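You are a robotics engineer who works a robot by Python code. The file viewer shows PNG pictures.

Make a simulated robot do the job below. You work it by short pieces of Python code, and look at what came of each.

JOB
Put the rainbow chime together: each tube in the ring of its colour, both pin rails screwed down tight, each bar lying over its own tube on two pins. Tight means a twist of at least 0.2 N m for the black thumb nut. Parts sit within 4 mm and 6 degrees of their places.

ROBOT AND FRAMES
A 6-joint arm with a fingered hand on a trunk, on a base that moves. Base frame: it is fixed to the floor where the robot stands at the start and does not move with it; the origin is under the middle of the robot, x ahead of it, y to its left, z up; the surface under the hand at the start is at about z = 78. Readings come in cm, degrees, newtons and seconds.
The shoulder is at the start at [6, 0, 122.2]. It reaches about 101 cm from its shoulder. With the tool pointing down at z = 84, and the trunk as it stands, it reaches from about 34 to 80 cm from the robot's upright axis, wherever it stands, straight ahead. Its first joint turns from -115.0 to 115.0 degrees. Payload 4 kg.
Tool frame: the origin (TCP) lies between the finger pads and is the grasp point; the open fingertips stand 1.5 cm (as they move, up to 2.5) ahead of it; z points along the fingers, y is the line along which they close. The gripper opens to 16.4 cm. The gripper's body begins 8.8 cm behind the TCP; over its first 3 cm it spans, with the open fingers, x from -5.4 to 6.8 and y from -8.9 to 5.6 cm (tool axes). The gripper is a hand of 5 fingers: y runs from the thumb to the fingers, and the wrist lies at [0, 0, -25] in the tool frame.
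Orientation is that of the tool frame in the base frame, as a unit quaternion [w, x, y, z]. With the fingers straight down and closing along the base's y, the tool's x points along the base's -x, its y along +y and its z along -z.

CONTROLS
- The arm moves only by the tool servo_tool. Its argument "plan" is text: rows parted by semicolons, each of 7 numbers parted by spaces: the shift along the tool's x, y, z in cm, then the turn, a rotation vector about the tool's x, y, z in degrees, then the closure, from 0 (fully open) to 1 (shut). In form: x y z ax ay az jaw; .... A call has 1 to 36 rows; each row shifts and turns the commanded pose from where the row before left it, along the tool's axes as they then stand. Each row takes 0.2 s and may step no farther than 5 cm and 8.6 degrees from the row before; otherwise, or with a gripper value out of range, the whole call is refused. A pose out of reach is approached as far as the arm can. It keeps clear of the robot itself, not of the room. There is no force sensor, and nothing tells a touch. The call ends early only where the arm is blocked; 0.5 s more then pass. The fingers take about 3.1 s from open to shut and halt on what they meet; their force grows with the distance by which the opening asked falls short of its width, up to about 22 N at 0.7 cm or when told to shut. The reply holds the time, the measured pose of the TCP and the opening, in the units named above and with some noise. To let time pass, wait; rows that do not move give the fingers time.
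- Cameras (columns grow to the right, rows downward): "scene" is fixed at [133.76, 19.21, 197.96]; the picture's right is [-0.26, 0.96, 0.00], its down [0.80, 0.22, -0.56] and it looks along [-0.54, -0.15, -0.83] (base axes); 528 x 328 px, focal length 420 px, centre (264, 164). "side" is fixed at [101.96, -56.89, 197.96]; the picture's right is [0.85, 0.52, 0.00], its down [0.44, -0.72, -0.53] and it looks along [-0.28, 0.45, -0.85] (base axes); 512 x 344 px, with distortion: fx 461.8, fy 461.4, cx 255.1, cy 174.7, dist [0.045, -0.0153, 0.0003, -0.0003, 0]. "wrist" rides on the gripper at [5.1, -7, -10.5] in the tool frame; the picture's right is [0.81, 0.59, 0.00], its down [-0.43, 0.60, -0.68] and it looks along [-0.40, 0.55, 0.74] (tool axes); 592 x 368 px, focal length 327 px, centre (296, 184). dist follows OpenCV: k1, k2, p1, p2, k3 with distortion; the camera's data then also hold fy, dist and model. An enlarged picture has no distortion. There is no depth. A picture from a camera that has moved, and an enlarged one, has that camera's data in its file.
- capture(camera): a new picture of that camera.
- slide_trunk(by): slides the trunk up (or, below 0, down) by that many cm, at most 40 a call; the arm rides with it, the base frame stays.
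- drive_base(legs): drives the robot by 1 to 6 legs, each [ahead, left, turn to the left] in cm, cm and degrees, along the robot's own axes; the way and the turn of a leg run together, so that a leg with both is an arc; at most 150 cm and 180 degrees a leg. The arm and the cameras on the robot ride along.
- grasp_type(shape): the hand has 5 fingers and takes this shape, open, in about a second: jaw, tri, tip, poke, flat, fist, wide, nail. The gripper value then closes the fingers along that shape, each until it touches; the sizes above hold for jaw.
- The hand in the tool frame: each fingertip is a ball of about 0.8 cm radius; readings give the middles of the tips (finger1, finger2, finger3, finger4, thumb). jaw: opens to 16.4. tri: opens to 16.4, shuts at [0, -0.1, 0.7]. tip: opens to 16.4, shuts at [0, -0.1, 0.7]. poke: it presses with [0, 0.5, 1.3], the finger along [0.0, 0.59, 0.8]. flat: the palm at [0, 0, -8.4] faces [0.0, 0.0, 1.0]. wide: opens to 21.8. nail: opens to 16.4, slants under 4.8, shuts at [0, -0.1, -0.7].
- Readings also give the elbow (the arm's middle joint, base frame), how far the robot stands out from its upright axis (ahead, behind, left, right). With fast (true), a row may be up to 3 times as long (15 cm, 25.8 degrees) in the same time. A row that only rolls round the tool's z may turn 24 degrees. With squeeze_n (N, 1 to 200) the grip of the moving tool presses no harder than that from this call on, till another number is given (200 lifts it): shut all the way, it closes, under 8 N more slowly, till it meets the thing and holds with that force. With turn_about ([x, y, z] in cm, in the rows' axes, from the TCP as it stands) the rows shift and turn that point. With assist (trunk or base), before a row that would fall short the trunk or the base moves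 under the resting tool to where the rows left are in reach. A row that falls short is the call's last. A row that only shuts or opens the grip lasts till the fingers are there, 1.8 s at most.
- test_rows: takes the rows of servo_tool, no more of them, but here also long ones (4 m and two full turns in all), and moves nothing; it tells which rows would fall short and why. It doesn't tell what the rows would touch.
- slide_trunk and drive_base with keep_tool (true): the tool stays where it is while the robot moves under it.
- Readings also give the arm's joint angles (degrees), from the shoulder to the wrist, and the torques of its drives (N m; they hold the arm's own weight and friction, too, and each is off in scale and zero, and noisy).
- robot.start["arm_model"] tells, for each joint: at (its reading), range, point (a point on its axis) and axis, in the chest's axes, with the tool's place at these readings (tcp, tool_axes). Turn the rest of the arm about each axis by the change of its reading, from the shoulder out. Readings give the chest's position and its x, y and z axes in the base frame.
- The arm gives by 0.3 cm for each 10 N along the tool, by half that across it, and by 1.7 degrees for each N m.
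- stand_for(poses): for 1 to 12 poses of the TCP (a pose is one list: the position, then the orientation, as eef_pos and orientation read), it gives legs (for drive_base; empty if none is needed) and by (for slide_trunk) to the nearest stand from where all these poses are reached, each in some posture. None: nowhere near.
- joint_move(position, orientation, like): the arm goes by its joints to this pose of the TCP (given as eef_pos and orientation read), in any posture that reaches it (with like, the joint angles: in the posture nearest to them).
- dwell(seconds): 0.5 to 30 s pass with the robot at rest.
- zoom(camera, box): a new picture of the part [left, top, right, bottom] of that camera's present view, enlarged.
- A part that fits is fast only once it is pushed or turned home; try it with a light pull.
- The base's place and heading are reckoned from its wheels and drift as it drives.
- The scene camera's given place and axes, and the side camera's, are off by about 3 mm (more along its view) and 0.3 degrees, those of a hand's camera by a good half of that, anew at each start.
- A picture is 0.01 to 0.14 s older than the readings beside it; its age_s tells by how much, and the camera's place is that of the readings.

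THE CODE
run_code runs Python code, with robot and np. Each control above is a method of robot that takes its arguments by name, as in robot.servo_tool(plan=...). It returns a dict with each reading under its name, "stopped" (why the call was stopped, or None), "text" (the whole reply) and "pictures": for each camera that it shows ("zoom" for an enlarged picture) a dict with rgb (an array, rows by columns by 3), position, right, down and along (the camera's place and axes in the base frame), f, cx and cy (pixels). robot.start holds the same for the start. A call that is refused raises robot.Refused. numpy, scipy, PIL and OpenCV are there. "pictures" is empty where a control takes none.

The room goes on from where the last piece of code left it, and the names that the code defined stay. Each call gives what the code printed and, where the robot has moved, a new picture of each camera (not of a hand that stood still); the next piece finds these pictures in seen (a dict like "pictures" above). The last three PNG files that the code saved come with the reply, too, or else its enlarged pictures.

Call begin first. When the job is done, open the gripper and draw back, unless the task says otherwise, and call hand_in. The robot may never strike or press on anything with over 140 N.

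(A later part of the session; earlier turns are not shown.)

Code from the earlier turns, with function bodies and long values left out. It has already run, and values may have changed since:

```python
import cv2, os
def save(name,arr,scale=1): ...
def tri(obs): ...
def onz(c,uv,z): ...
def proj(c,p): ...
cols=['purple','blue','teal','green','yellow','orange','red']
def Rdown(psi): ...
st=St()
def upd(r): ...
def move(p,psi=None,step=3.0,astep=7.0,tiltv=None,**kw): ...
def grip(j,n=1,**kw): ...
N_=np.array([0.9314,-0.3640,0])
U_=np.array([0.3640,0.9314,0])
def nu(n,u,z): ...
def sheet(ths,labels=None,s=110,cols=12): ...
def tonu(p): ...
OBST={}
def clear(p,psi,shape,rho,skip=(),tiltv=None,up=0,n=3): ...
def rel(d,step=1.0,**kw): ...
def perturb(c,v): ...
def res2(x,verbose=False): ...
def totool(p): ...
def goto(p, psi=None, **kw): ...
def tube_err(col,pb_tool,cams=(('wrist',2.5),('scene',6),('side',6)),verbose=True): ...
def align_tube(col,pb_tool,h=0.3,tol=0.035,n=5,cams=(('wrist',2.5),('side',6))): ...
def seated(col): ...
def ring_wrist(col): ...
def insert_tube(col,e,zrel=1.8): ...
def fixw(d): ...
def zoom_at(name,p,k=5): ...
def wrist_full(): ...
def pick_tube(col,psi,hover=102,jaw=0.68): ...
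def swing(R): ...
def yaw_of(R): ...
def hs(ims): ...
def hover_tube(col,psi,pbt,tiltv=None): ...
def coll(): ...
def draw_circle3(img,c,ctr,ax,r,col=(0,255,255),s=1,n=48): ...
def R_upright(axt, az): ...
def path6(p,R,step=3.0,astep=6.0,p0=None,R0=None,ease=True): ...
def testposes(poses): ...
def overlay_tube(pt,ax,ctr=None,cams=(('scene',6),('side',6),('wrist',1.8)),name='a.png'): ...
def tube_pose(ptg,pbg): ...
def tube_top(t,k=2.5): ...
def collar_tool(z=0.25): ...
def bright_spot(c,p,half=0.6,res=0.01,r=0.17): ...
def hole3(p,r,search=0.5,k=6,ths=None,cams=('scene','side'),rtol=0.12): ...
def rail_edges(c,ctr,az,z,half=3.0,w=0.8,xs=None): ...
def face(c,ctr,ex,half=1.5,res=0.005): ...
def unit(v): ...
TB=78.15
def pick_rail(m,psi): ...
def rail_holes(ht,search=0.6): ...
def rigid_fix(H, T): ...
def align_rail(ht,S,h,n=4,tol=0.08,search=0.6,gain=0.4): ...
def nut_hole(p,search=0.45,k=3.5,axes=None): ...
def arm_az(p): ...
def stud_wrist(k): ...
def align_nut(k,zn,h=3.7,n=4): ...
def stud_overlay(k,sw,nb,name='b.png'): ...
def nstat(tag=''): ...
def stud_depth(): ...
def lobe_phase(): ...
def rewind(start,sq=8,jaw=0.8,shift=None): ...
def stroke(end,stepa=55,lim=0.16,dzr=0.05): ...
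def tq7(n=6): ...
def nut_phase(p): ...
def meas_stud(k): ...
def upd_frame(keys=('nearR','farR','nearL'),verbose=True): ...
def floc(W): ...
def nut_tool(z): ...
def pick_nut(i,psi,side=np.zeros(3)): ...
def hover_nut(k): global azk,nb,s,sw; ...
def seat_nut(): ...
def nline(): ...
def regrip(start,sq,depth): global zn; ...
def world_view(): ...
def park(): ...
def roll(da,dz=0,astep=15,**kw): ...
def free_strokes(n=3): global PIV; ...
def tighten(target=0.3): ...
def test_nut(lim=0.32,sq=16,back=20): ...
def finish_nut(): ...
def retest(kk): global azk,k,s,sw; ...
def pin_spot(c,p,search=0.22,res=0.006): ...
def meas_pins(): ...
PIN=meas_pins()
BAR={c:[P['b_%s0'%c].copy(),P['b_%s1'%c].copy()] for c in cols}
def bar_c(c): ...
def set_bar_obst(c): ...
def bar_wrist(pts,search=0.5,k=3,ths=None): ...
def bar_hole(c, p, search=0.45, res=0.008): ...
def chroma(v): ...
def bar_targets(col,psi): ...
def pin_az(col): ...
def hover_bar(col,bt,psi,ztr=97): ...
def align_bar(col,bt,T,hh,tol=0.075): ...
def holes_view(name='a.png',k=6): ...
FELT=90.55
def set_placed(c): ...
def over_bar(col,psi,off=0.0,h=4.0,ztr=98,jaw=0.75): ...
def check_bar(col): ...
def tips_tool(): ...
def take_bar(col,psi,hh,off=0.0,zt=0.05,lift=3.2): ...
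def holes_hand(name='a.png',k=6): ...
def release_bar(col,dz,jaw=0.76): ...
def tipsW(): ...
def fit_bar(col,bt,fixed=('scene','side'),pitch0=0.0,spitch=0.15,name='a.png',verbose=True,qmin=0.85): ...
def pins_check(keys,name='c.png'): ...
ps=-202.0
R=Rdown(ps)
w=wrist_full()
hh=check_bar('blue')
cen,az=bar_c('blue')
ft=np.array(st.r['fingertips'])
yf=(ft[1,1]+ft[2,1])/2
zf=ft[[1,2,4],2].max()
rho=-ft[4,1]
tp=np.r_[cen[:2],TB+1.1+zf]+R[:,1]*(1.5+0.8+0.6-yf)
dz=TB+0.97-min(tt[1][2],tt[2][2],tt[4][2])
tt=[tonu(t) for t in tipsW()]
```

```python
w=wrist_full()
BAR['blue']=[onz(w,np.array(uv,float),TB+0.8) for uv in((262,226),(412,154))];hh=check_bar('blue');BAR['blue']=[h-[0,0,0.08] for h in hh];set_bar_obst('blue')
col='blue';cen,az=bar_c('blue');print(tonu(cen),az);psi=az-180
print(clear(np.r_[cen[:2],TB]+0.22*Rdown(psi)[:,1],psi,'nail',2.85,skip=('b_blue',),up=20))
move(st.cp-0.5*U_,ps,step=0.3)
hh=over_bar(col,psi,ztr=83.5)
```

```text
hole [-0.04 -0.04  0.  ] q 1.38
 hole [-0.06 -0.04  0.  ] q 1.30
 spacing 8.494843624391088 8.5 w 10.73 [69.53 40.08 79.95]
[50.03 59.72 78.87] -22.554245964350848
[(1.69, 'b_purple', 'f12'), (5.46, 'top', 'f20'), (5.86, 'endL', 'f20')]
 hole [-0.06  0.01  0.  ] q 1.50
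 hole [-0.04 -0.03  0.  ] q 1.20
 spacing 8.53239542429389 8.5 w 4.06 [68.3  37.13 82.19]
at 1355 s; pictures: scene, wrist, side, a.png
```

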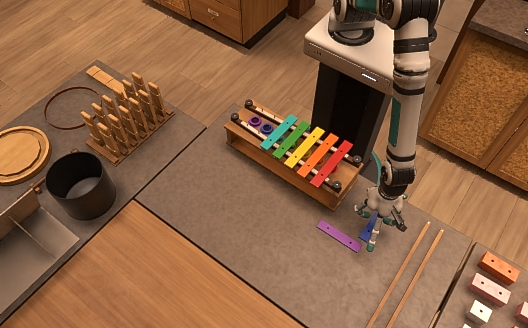

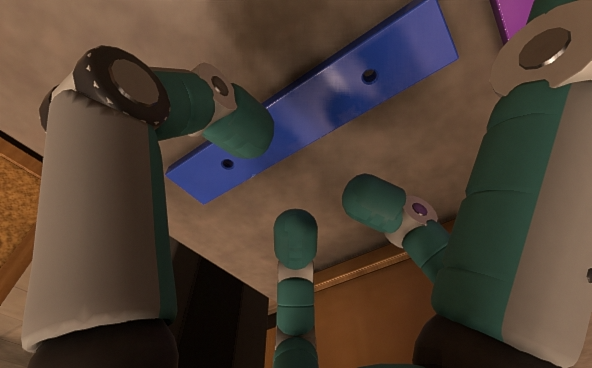

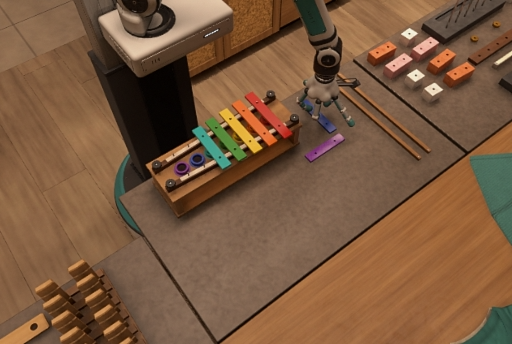

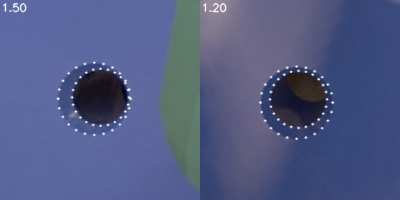

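```python
bt=take_bar(col,psi,hh,zt=-0.03);print(st.r['fingertips'])
pm=(PIN['near',col]+PIN['far',col])/2
print(clear(np.r_[pm[:2],91.3],pin_az(col),'nail',2.85,skip=('b_blue',),up=8,n=5))
```

```text
down [-0.14 -0.01  0.  ] bias [ 0.18 -0.04 -0.05] [ 0.32 -0.03 -0.05]
shut 3.15 [-0.08 -0.02  0.15]
lifted 3.08
  bar in tool [-4.17 -0.28 -0.94] [ 4.33 -0.3  -0.67] dp [ 0.02  0.03 -0.08] cost 2.9 nfix 3
[[9.96, -3.32, 0.01], [1.29, 1.93, -0.7], [-1.37, 1.84, -0.79], [-10.05, -3.34, -0.08], [-0.01, -2.41, -0.64]]
[(0.19, 'p_teal', 'f22'), (0.83, 'pin_far_teal', 'f31'), (0.86, 'pin_near_teal', 'f21'), (1.23, 'railB', 'f31'), (1.3, 'railA', 'f21')]
at 1361 s; pictures: scene, wrist, side, a.png
```

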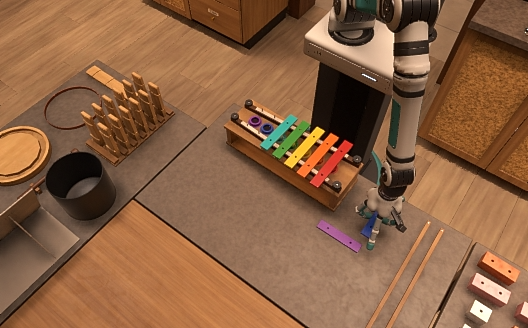

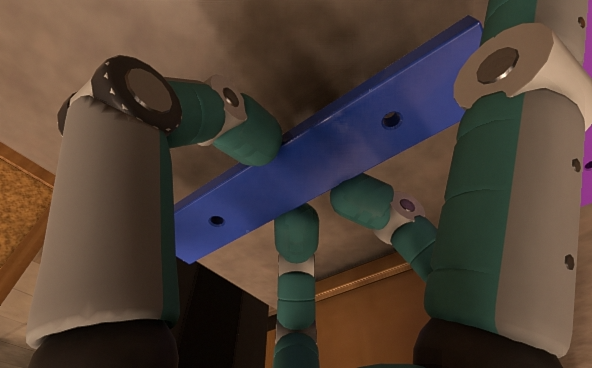

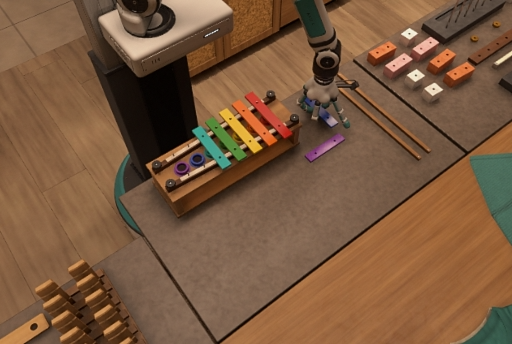

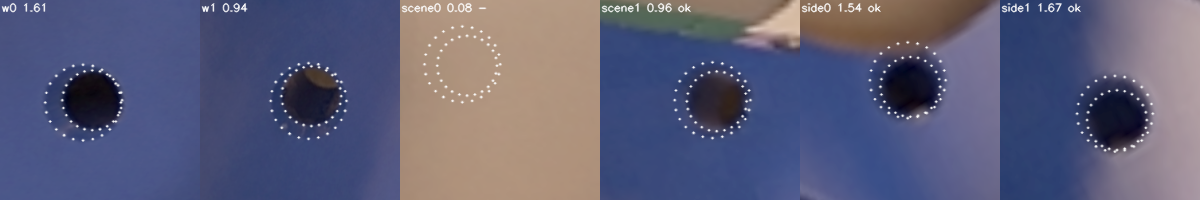

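```python
OBST.pop('b_blue')
bt,T,er=hover_bar(col,bt,pin_az(col),ztr=97.5)
print(st.r['fingertips'],st.r['time'])
```

```text
bar in tool [-4.19 -0.25 -0.79] [ 4.3  -0.2  -0.52] dp [-0.03 -0.03  0.03] cost 0.1 nfix 1
err [0.17 0.05 1.24] [0.15 0.17 0.99] 3.1
  bar in tool [-4.18 -0.26 -0.8 ] [ 4.31 -0.2  -0.54] dp [-0.04 -0.03  0.04] cost 0.1 nfix 1
err [-0.07  0.05  0.79] [-0.15  0.04  0.76] 3.1
  bar in tool [-4.18 -0.26 -0.8 ] [ 4.31 -0.21 -0.55] dp [-0.06 -0.02  0.05] cost 0.2 nfix 1
err [-0.02 -0.07  0.44] [-0.07 -0.01  0.43] 3.1
  bar in tool [-4.18 -0.26 -0.8 ] [ 4.31 -0.2  -0.55] dp [-0.04 -0.02  0.04] cost 0.2 nfix 1
err [ 0.06 -0.03  0.28] [0.02 0.04 0.27] 3.1
[[9.96, -3.32, 0.01], [1.4, 1.93, -0.68], [-1.37, 1.97, -0.73], [-10.05, -3.34, -0.08], [-0.05, -2.33, -0.75]] 1375.3
at 1375 s; pictures: scene, wrist, side, a.png
```

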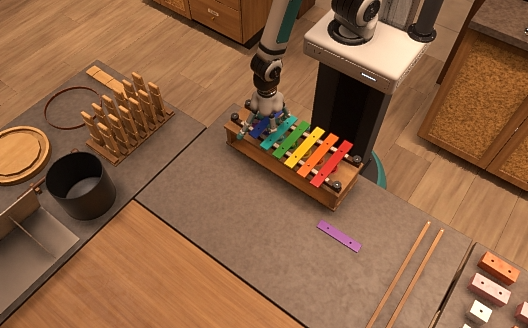

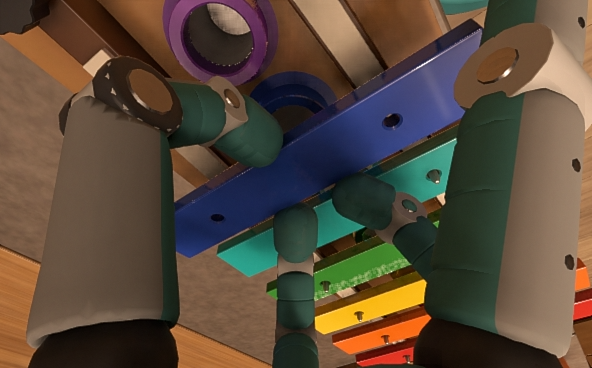

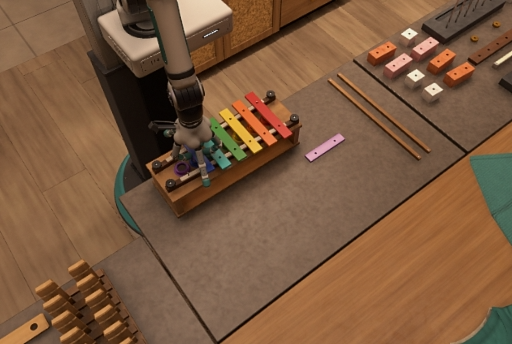

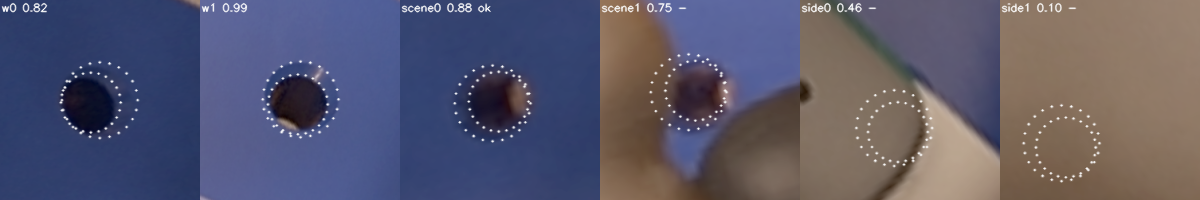

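```python
rel([0,0,-0.75],step=0.13);holes_hand();print(st.p)
```

```text
shift in hand [-0.02 -0.13 -0.  ] [ 0.   -0.05 -0.  ] w 3.09 bottom over felt [np.float64(0.97), np.float64(0.93)]
[49.46 -2.59 91.63]
at 1377 s; pictures: scene, wrist, side, a.png
```

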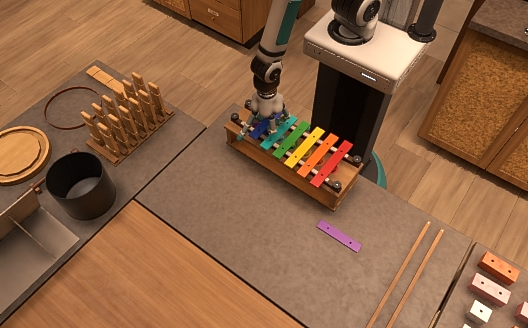

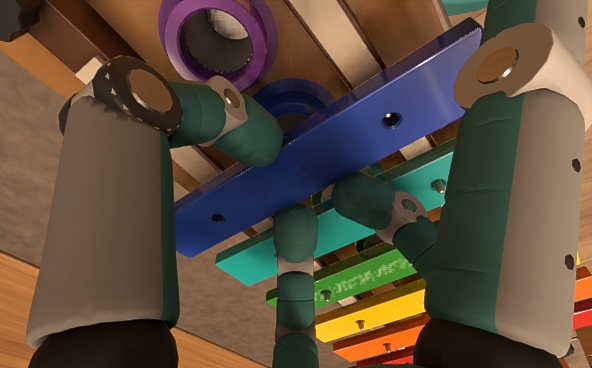

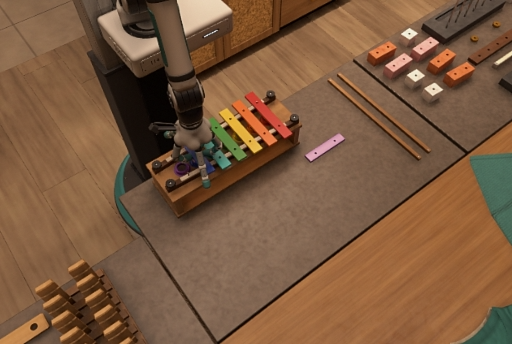

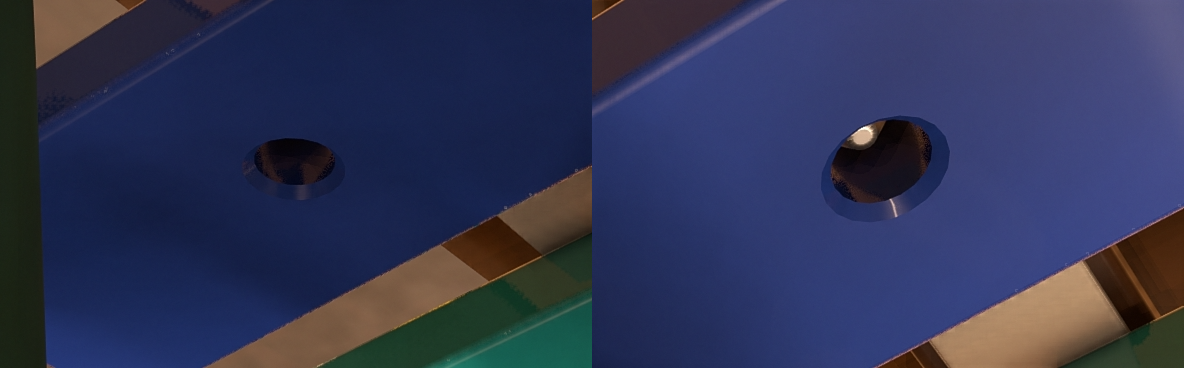

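```python
rel([0,0,-0.35],step=0.12);holes_hand();print(st.p)
```

```text
shift in hand [ 0.09 -0.23  0.  ] [-0.02 -0.18 -0.  ] w 3.08 bottom over felt [np.float64(0.59), np.float64(0.55)]
[49.48 -2.63 91.25]
at 1378 s; pictures: scene, wrist, side, a.png
```

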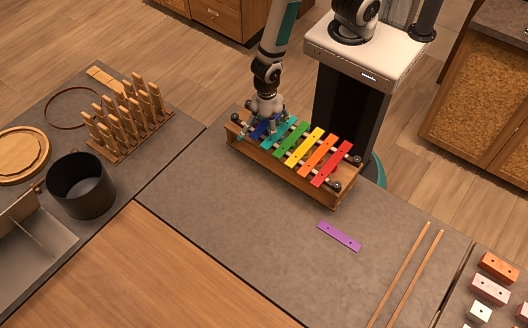

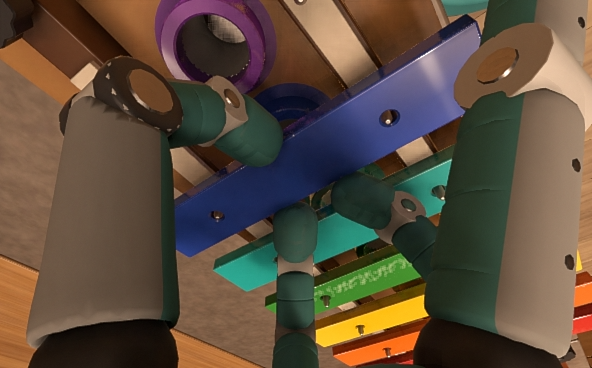

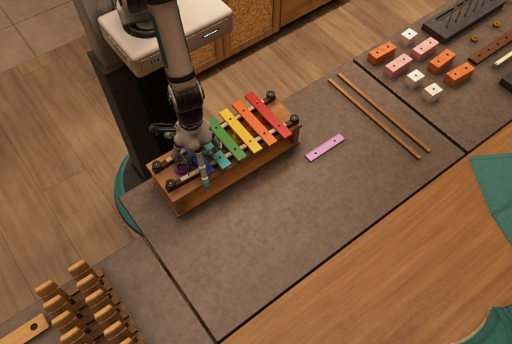

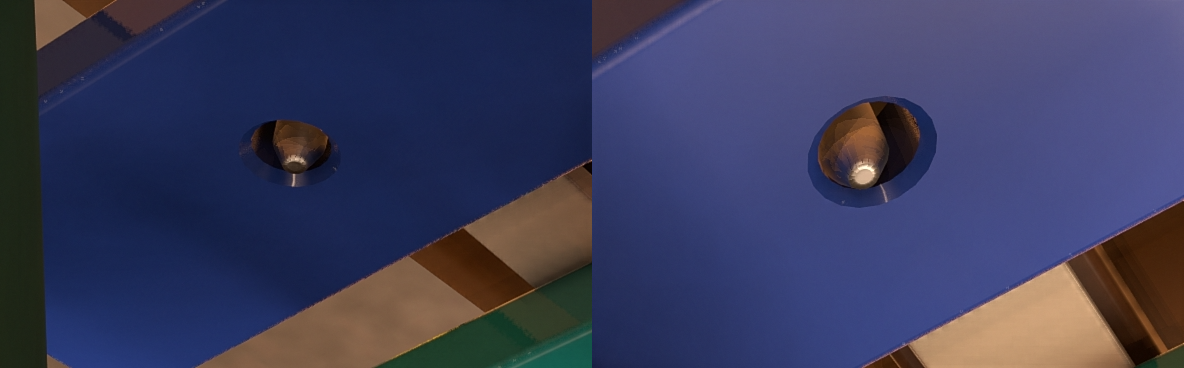

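```python
release_bar('blue',0.02,jaw=0.77)
col='purple';cen,az=bar_c(col);print(tonu(cen),az,arm_az(cen))
for ps in (az,az-180):
    R=Rdown(ps);tp=np.r_[cen[:2],TB]+0.22*R[:,1]
    print(ps,clear(tp,ps,'nail',2.85,skip=('b_purple',),up=4,n=4))
    for d in(0,2,3,4): print('  ',d,clear(tp+d*N_+[0,0,4],ps,'nail',2.85,skip=('b_purple',),up=16,n=3))
```

```text
[49.47 -2.55 91.27] 3.8
[49.42 -2.75 98.36]
[60.94 53.08 78.84] 68.33113537210936 10.77567692968578
68.33113537210936 [(0.97, 'top', 'f20'), (1.21, 'endL', 'f20'), (1.8, 'plate', 'f21'), (2.34, 'railB', 'f20')]
   0 [(0.65, 'top', 'f20'), (1.21, 'endL', 'f20'), (1.61, 'railB', 'f20')]
   2 [(1.87, 'top', 'f20'), (2.55, 'endL', 'f20'), (3.16, 'railB', 'f20')]
   3 [(2.74, 'top', 'f20'), (3.41, 'endL', 'f20'), (3.97, 'studfarL', 'f20')]
   4 [(3.66, 'top', 'f20'), (4.32, 'endL', 'f20'), (4.81, 'studfarL', 'f20')]
-111.66886462789064 [(1.64, 'plate', 'f42'), (2.49, 'top', 'f41'), (2.75, 'endL', 'f41'), (3.22, 'studfarL', 'f40')]
   0 [(-0.45, 'p_red', 'f42'), (1.64, 'top', 'f42'), (2.75, 'endL', 'f41')]
   2 [(1.27, 'p_red', 'f42'), (3.64, 'top', 'f42'), (4.66, 'endL', 'f41')]
   3 [(2.25, 'p_red', 'f42'), (4.64, 'top', 'f42'), (5.63, 'endL', 'f41')]
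   4 [(3.25, 'p_red', 'f42'), (5.52, 'top', 'th0'), (6.16, 'endL', 'th0')]
at 1382 s; pictures: scene, wrist, side, a.png, c.png
```

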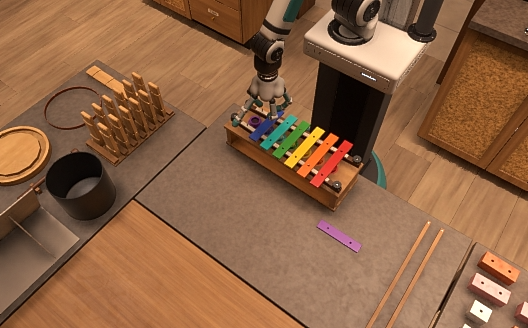

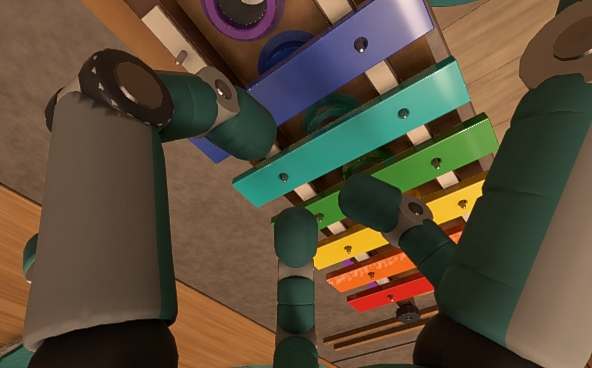

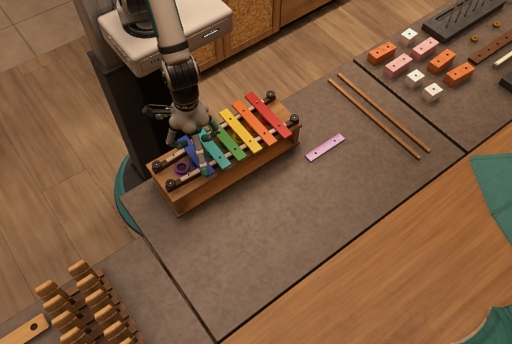

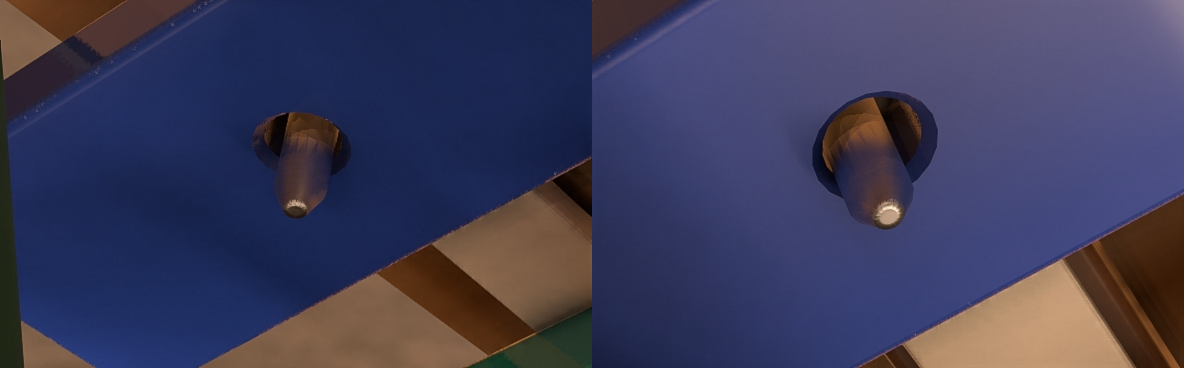

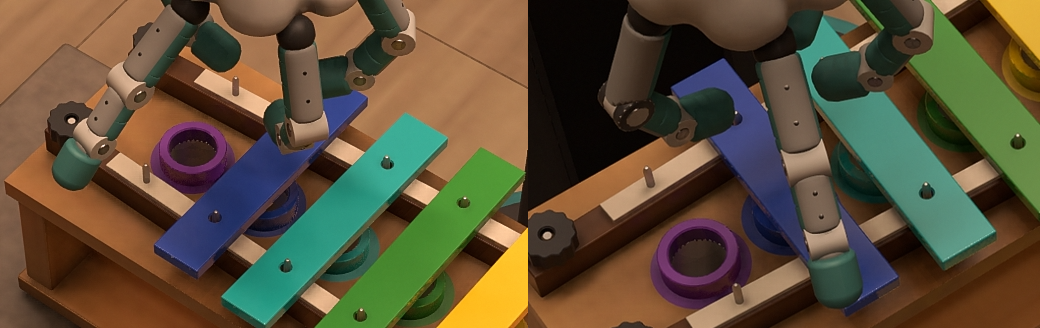

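```python
psi=az-180;R=Rdown(psi);tp=np.r_[cen[:2],TB+4]+0.22*R[:,1]
grip(0.75);move(np.r_[st.cp[:2],99.5],step=1.5)
move(np.r_[(tp+4*N_)[:2],99.5],psi,step=3);goto(tp+4*N_,psi,step=2);goto(tp,psi,step=1);upd(robot.dwell(seconds=0.5))
hh=check_bar(col)
for t in tipsW(): print(tonu(t))
```

```text
hole [ 0.04 -0.    0.  ] q 1.08
 hole [0.   0.01 0.  ] q 1.33
 spacing 7.995115683875951 8.0 w 3.99 [76.27 27.22 82.25]
[57.6  64.41 83.25]
[63.44 54.67 83.02]
[63.39 51.41 82.94]
[57.39 41.82 83.38]
[58.31 53.12 82.86]
at 1392 s; pictures: scene, wrist, side, a.png
```

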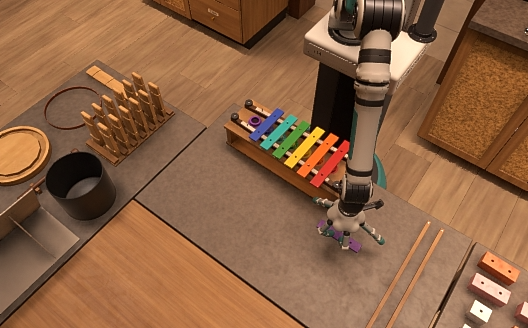

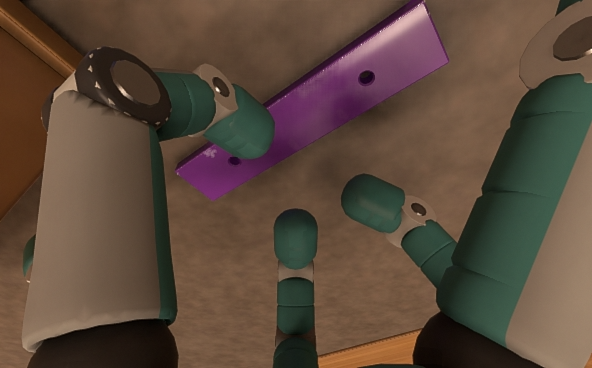

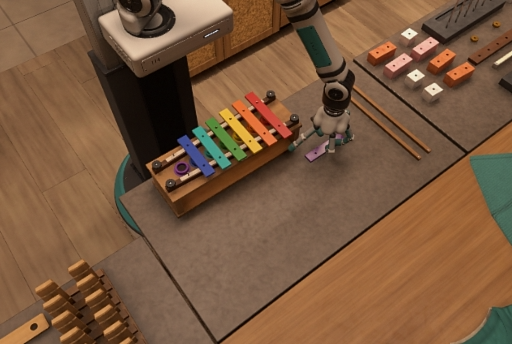

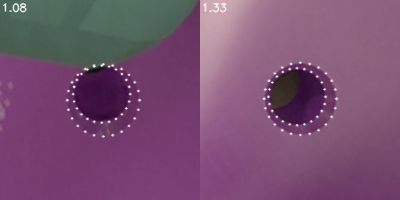

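```python
bt=take_bar(col,psi,hh,zt=-0.03);print(st.r['fingertips'])
move(st.cp+4*N_,psi,step=1.0)
bt,Wn,nf=fit_bar(col,bt,spitch=0.3)
pm=(PIN['near',col]+PIN['far',col])/2
print(clear(np.r_[pm[:2],91.3]+0.27*Rdown(pin_az(col))[:,1],pin_az(col),'nail',2.85,skip=('b_purple',),up=8,n=8))
```

```text
down [-0.03 -0.13 -0.1 ] bias [ 0.26 -0.04 -0.08] [0.3  0.09 0.02]
shut 3.15 [-0.06  0.01  0.15]
lifted 3.17
  bar in tool [-3.9  -0.26 -0.81] [ 4.09 -0.22 -0.82] dp [-0.14 -0.    0.02] cost 0.6 nfix 1
[[9.56, -3.09, 0.2], [1.36, 1.89, -0.83], [-1.43, 1.9, -0.79], [-9.74, -3.24, 0.15], [0.02, -2.41, -0.75]]
  bar in tool [-3.91 -0.32 -0.67] [ 4.1  -0.32 -0.72] dp [-0.15  0.14 -0.13] cost 1.9 nfix 2
[(0.09, 'p_blue', 'f22'), (0.51, 'pin_far_blue', 'f31'), (0.54, 'pin_near_blue', 'f21'), (1.18, 'railB', 'f31'), (1.21, 'railA', 'f21'), (1.54, 't_purple', 'th2'), (1.65, 'studnearR', 'th1'), (1.7, 'studfarR', 'th1')]
at 1400 s; pictures: scene, wrist, side, a.png
```

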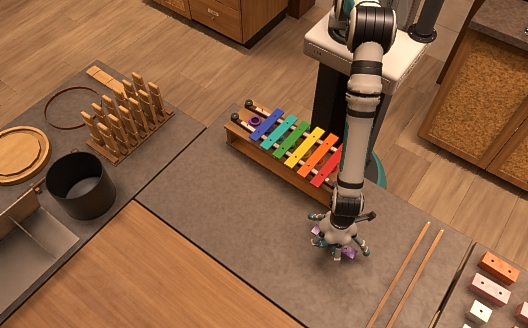

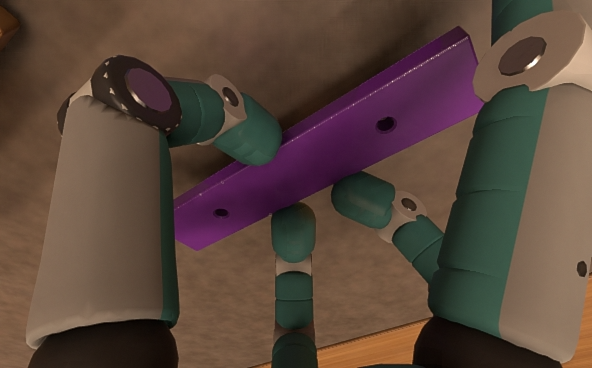

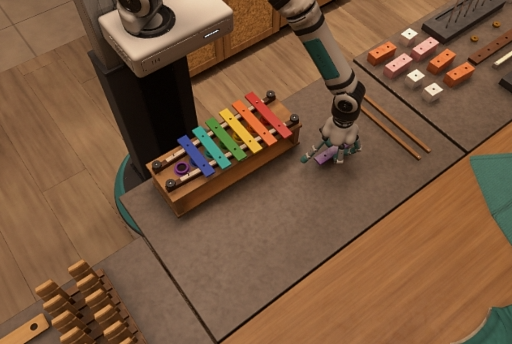

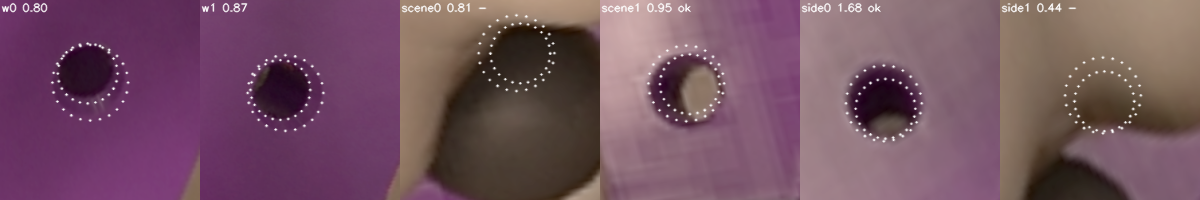

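```python
OBST.pop('b_purple')
bt,T,er=hover_bar(col,bt,pin_az(col),ztr=97.5)
print(st.r['fingertips'],st.r['time'])
```

```text
bar in tool [-3.87 -0.25 -0.64] [ 4.12 -0.36 -0.71] dp [-0.09 -0.04  0.08] cost 0.6 nfix 1
err [-0.04  0.19  1.36] [-0.12  0.13  1.49] 3.09
  bar in tool [-3.9  -0.23 -0.61] [ 4.1  -0.29 -0.61] dp [-0.1   0.14  0.07] cost 2.0 nfix 2
err [0.06 0.   0.87] [0.02 0.07 0.79] 3.08
  bar in tool [-3.84 -0.3  -0.85] [ 4.15 -0.16 -0.47] dp [-0.05  0.01  0.07] cost 5.6 nfix 2
err [ 0.   -0.05  0.48] [0.03 0.14 0.05] 3.15
  bar in tool [-3.91 -0.27 -0.8 ] [ 4.08 -0.22 -0.43] dp [-0.09 -0.06  0.09] cost 0.7 nfix 1
err [ 0.09 -0.09  0.5 ] [ 0.04 -0.1   0.06] 3.19
  bar in tool [-3.9  -0.34 -0.71] [ 4.09 -0.23 -0.34] dp [-0.06 -0.12  0.08] cost 0.8 nfix 1
err [-0.02 -0.1   0.34] [-0.05 -0.06 -0.08] 3.15
[[9.2, -3.14, 0.34], [1.46, 1.87, -0.78], [-1.39, 1.74, -0.8], [-9.74, -3.24, 0.15], [0.06, -2.48, -0.83]] 1414.7
at 1415 s; pictures: scene, wrist, side, a.png
```

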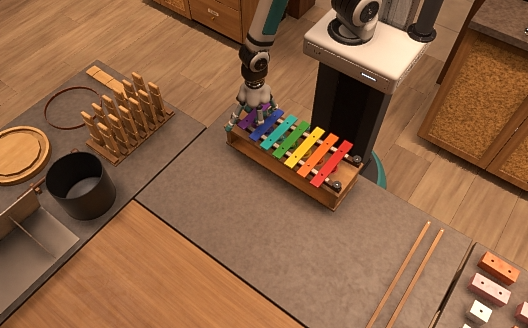

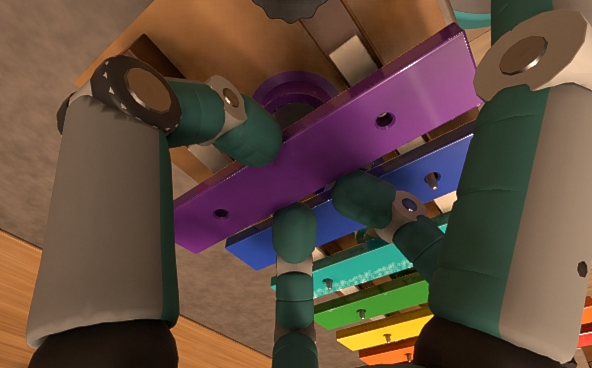

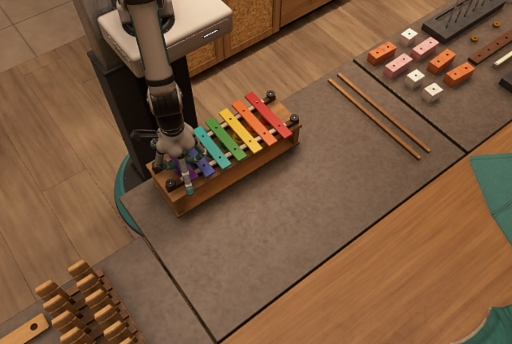

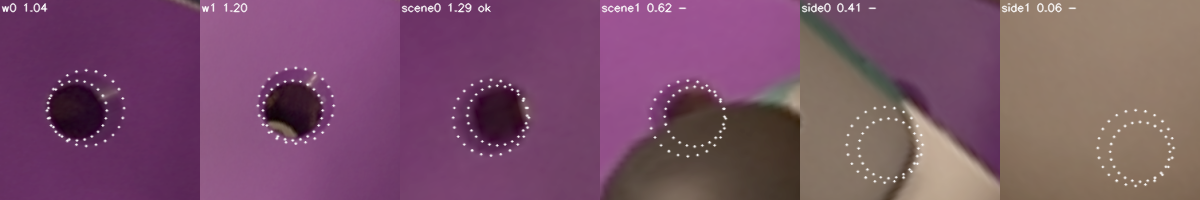

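```python
def outline(Wn,L):
    e=(Wn[1]-Wn[0]);e/=np.linalg.norm(e);m=(Wn[0]+Wn[1])/2;s=np.cross([0,0,1.],e);s/=np.linalg.norm(s)
    return [m+a*L/2*e+b*1.5*s for a,b in((1,1),(1,-1),(-1,-1),(-1,1))]
H=[]
for p0 in(0.05,-0.37):
    b2,Wn,nf=fit_bar(col,bt,pitch0=p0,spitch=0.01);print([w-t-[0,0,0.8] for w,t in zip(Wn,T)]);H.append((b2,Wn))
mid=(T[0]+T[1])/2+[0,0,0.9]
ims=[]
for nm,p,k in(('wrist',st.p+st.R@[5.5,-0.3,-0.6],3),('wrist',st.p+st.R@[-5,-0.3,-0.6],3.5),('scene',mid,6),('side',mid,6)):
    c=zoom_at(nm,p,k);im=cv2.resize(c['rgb'],None,fx=1.0,fy=1.0)
    for (b2,Wn),cc in zip(H,((0,255,0),(255,255,0))):
        Wx=[st.p+st.R@b for b in b2] if nm=='wrist' else Wn
        o=outline(Wx,14.5)
        for i in range(4):
            for s in np.linspace(0,1,25 if i%2 else 7):
                uv=proj(c,o[i]*(1-s)+o[(i+1)%4]*s);cv2.circle(im,(int(uv[0]*16),int(uv[1]*16)),18,cc,-1,cv2.LINE_AA,4)
    ims.append(im)
save('b.png',hs(ims[:2]));save('c.png',hs(ims[2:]))
```

```text
bar in tool [-3.86 -0.38 -0.74] [ 4.13 -0.54 -0.79] dp [-0.02 -0.1   0.04] cost 0.4 nfix 1
[array([-0.02, -0.11,  0.33]), array([-0.16, -0.31,  0.32])]
  bar in tool [-3.9  -0.34 -0.69] [ 4.08 -0.22 -0.33] dp [-0.06 -0.11  0.08] cost 0.8 nfix 1
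[array([-0.02, -0.1 ,  0.34]), array([-0.04, -0.05, -0.1 ])]
at 1415 s; pictures: a.png, b.png, c.png
```

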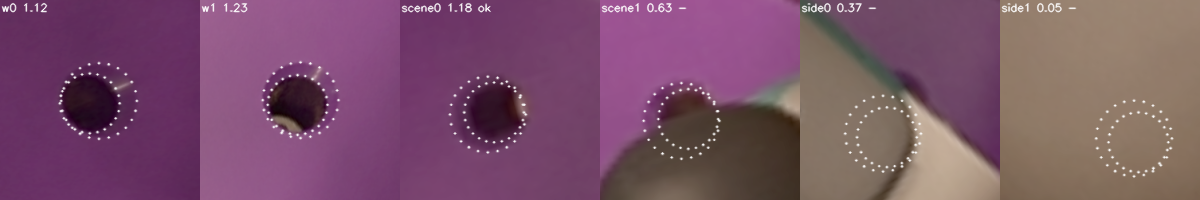

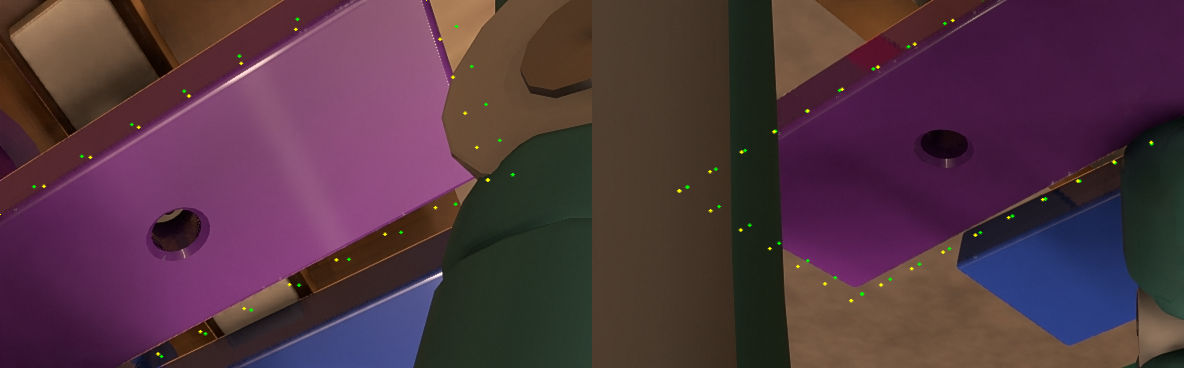

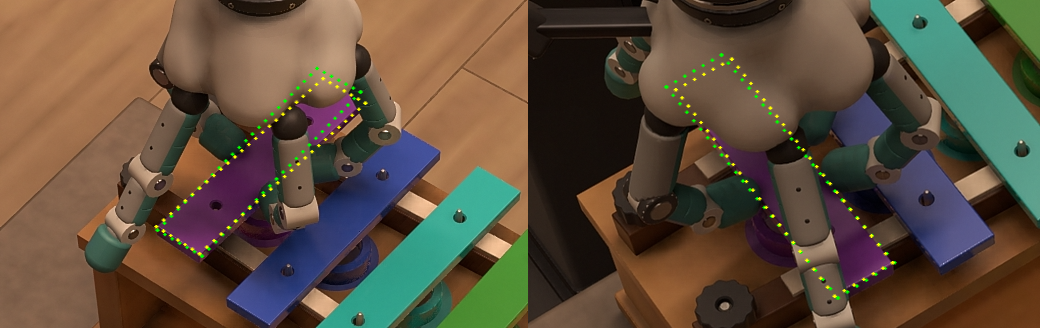

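```python
bt=H[1][0]
rel([0,0,0.25],step=0.15)
bt,T,er=align_bar(col,bt,T,(0.35,0.3,0.25,0.25,0.25),tol=0.08)
```

```text
bar in tool [-3.92 -0.33 -0.64] [ 4.07 -0.15 -0.27] dp [-0.02  0.02  0.01] cost 0.0 nfix 1
err [ 0.03 -0.07  0.54] [0.02 0.05 0.1 ] 3.09
  bar in tool [-3.92 -0.34 -0.65] [ 4.08 -0.18 -0.33] dp [-0.17  0.05  0.2 ] cost 3.5 nfix 2
err [-0.    0.1   0.56] [-0.05  0.15  0.49] 3.09
  bar in tool [-3.91 -0.33 -0.65] [ 4.09 -0.24 -0.42] dp [-0.02  0.01  0.05] cost 1.4 nfix 2
err [ 0.05 -0.11  0.21] [-0.03 -0.13  0.22] 3.09
  bar in tool [-3.88 -0.22 -0.63] [ 4.12 -0.28 -0.41] dp [-0.03 -0.04  0.08] cost 2.2 nfix 2
err [0.06 0.11 0.24] [-0.07 -0.04  0.29] 3.07
  bar in tool [-3.88 -0.23 -0.64] [ 4.12 -0.31 -0.44] dp [-0.05 -0.    0.08] cost 1.1 nfix 2
err [0.01 0.05 0.26] [-0.09 -0.02  0.36] 3.07
at 1418 s; pictures: scene, wrist, side, a.png
```

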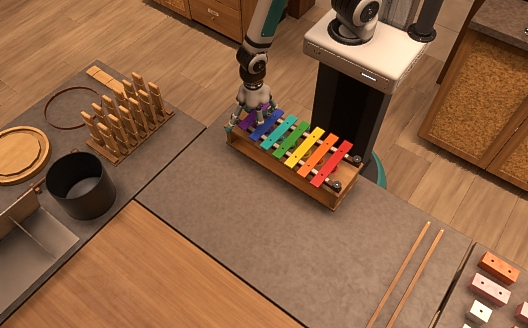

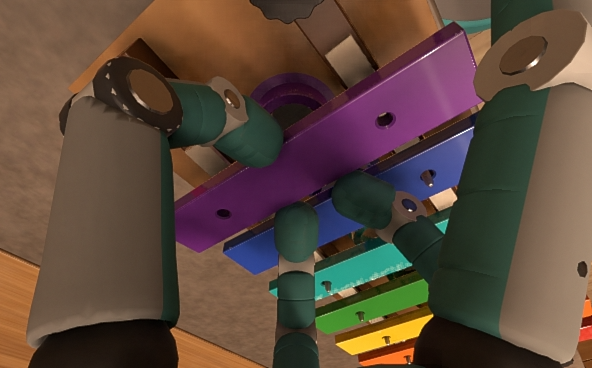

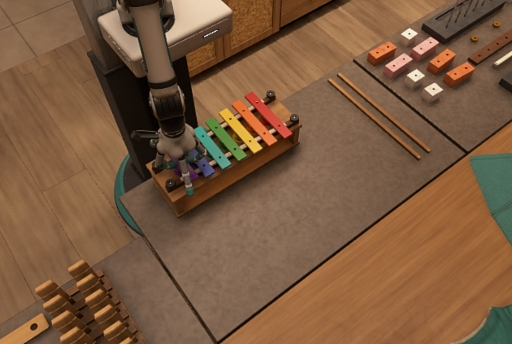

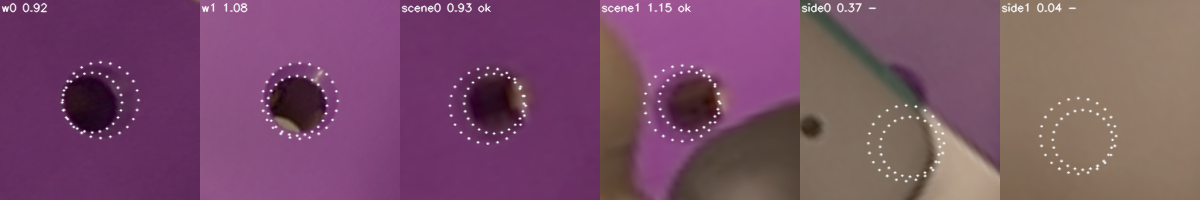

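```python
rel([0,0,-0.8],step=0.13);holes_hand();print(st.p)
```

```text
shift in hand [ 0.07 -0.29  0.  ] [-0.04 -0.02 -0.  ] w 3.06 bottom over felt [np.float64(0.71), np.float64(0.78)]
[47.56 -7.25 91.55]
at 1419 s; pictures: scene, wrist, side, a.png
```

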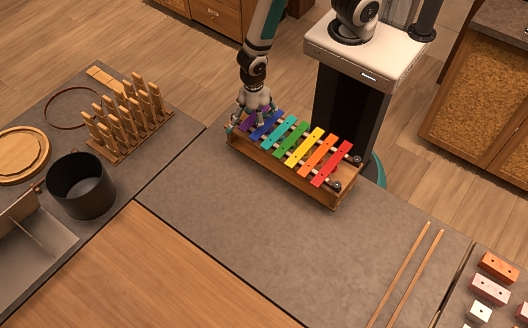

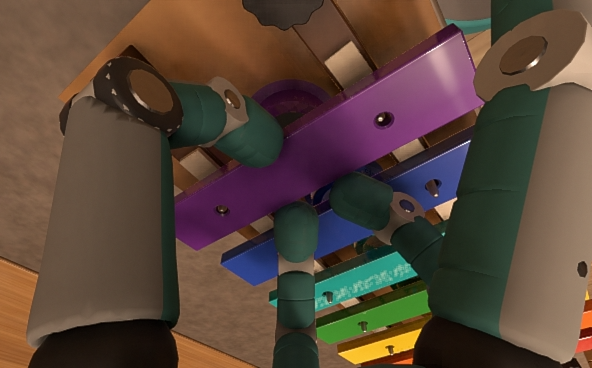

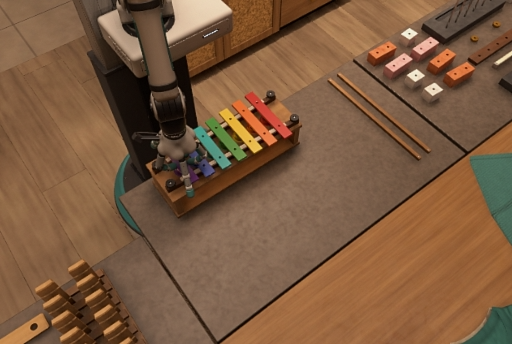

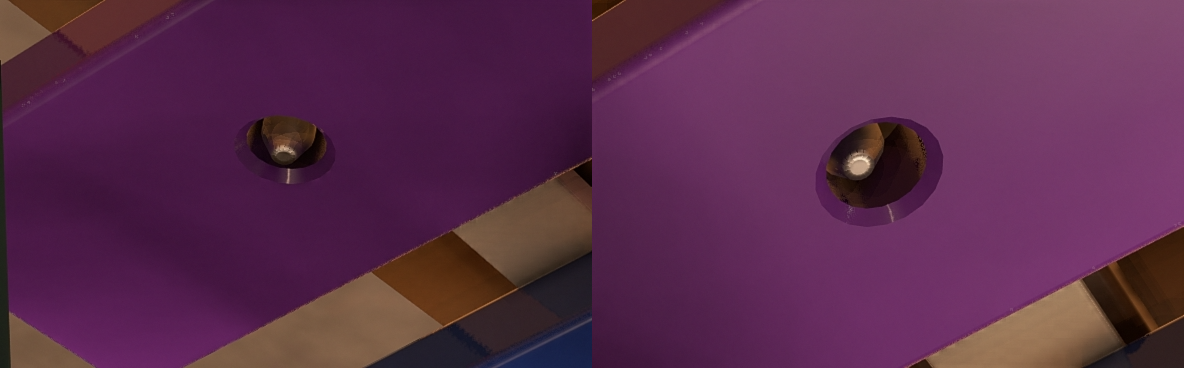

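```python
release_bar('purple',0.2,jaw=0.77)
```

```text
[47.63 -7.33 91.37] 3.71
[47.5  -7.11 98.47]
at 1425 s; pictures: scene, wrist, side, a.png, c.png
```

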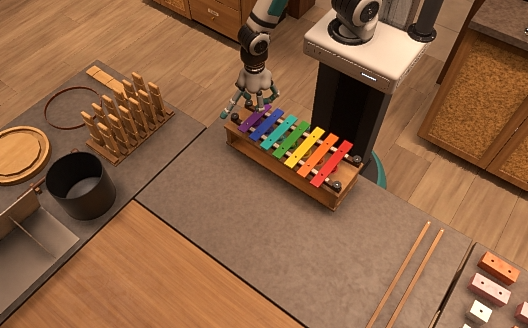

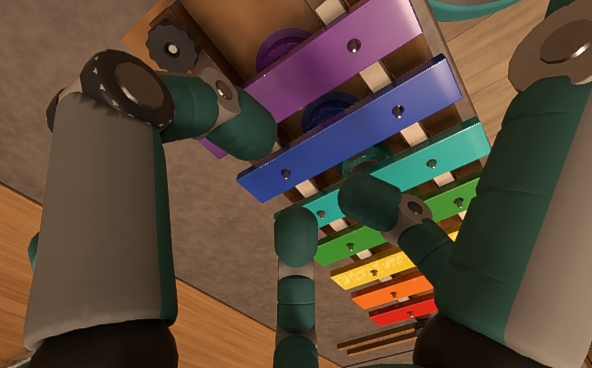

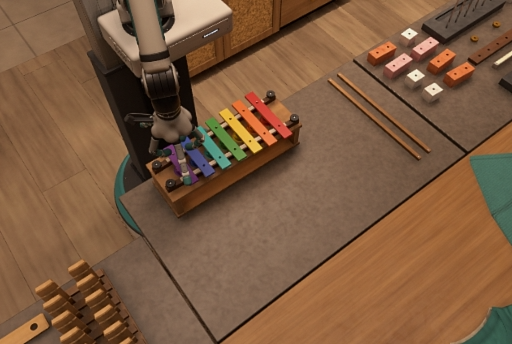

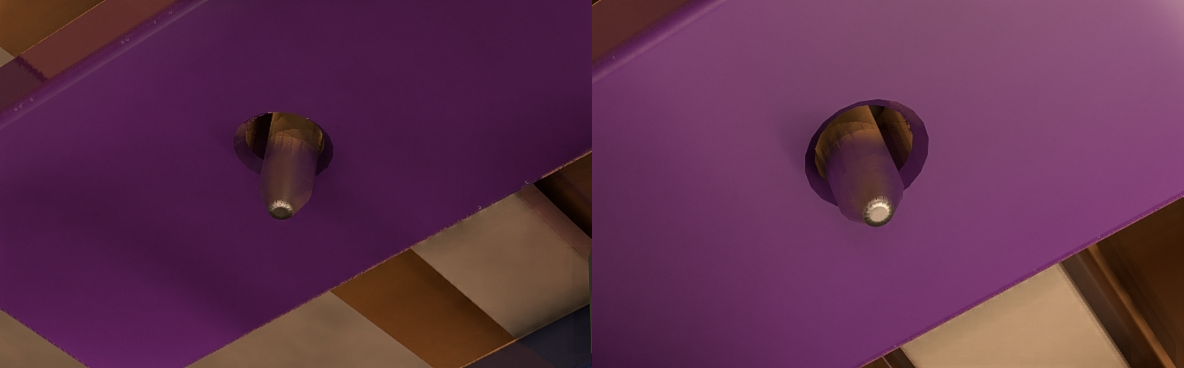

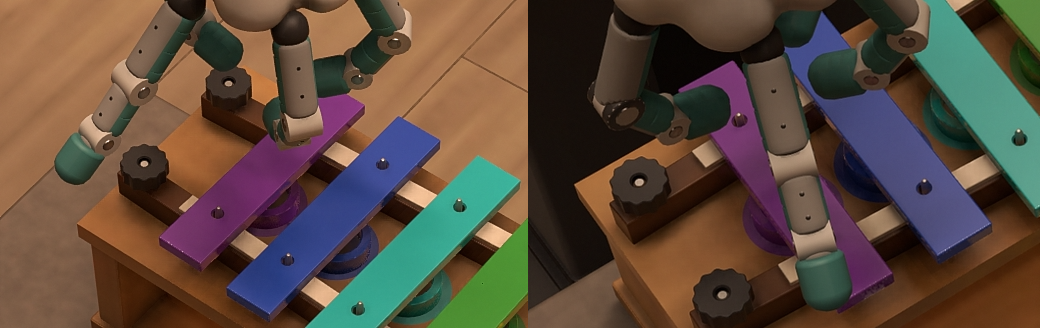

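```python
move(np.r_[st.cp[:2],102],step=2);move(nu(62,64,103),step=3.5);grip(0.0,squeeze_n=200);grip(0.0);upd(robot.dwell(seconds=2))
ths=[];lb=[]
for c_ in cols:
    out=[]
    for k in('near','far'):
        p=np.r_[PIN[k,c_][:2],FELT+0.8];ob=[]
        for nm in('scene','side'):
            c=zoom_at(nm,p,6);d=bar_hole(c,p,0.3);ob.append((c,d['uv']))
            uv=proj(c,p);x=int(np.clip(uv[0]-25,0,c['rgb'].shape[1]-50));y=int(np.clip(uv[1]-28,0,c['rgb'].shape[0]-50))
            ths.append(cv2.resize(c['rgb'][y:y+50,x:x+50],(150,150),interpolation=cv2.INTER_CUBIC));lb.append(c_[:3]+' '+k)
        q,e=tri(ob);out.append(np.round(q-p,2))
    print(c_,out)
save('a.png',sheet(ths,lb,150,8))
mid=nu(47.2,25.3,89)
a=zoom_at('scene',mid,3);b=zoom_at('side',mid,2.8)
save('b.png',cv2.resize(a['rgb'],None,fx=2,fy=2,interpolation=cv2.INTER_CUBIC));save('c.png',cv2.resize(b['rgb'],None,fx=2,fy=2,interpolation=cv2.INTER_CUBIC))
```

```text
purple [array([-0.04, -0.  ,  0.11]), array([-0.03, -0.08,  0.1 ])]
blue [array([-0.07, -0.04,  0.13]), array([-0.02, -0.06,  0.12])]
teal [array([0.04, 0.03, 0.09]), array([ 0.06, -0.08,  0.08])]
green [array([-0.08, -0.06,  0.07]), array([ 0.03, -0.04,  0.09])]
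yellow [array([-0.02,  0.03,  0.13]), array([ 0.04, -0.  ,  0.1 ])]
orange [array([-0.04,  0.03,  0.13]), array([ 0.02, -0.03,  0.08])]
red [array([0.02, 0.03, 0.14]), array([0.13, 0.04, 0.08])]
at 1435 s; pictures: scene, wrist, side, a.png, b.png, c.png
```

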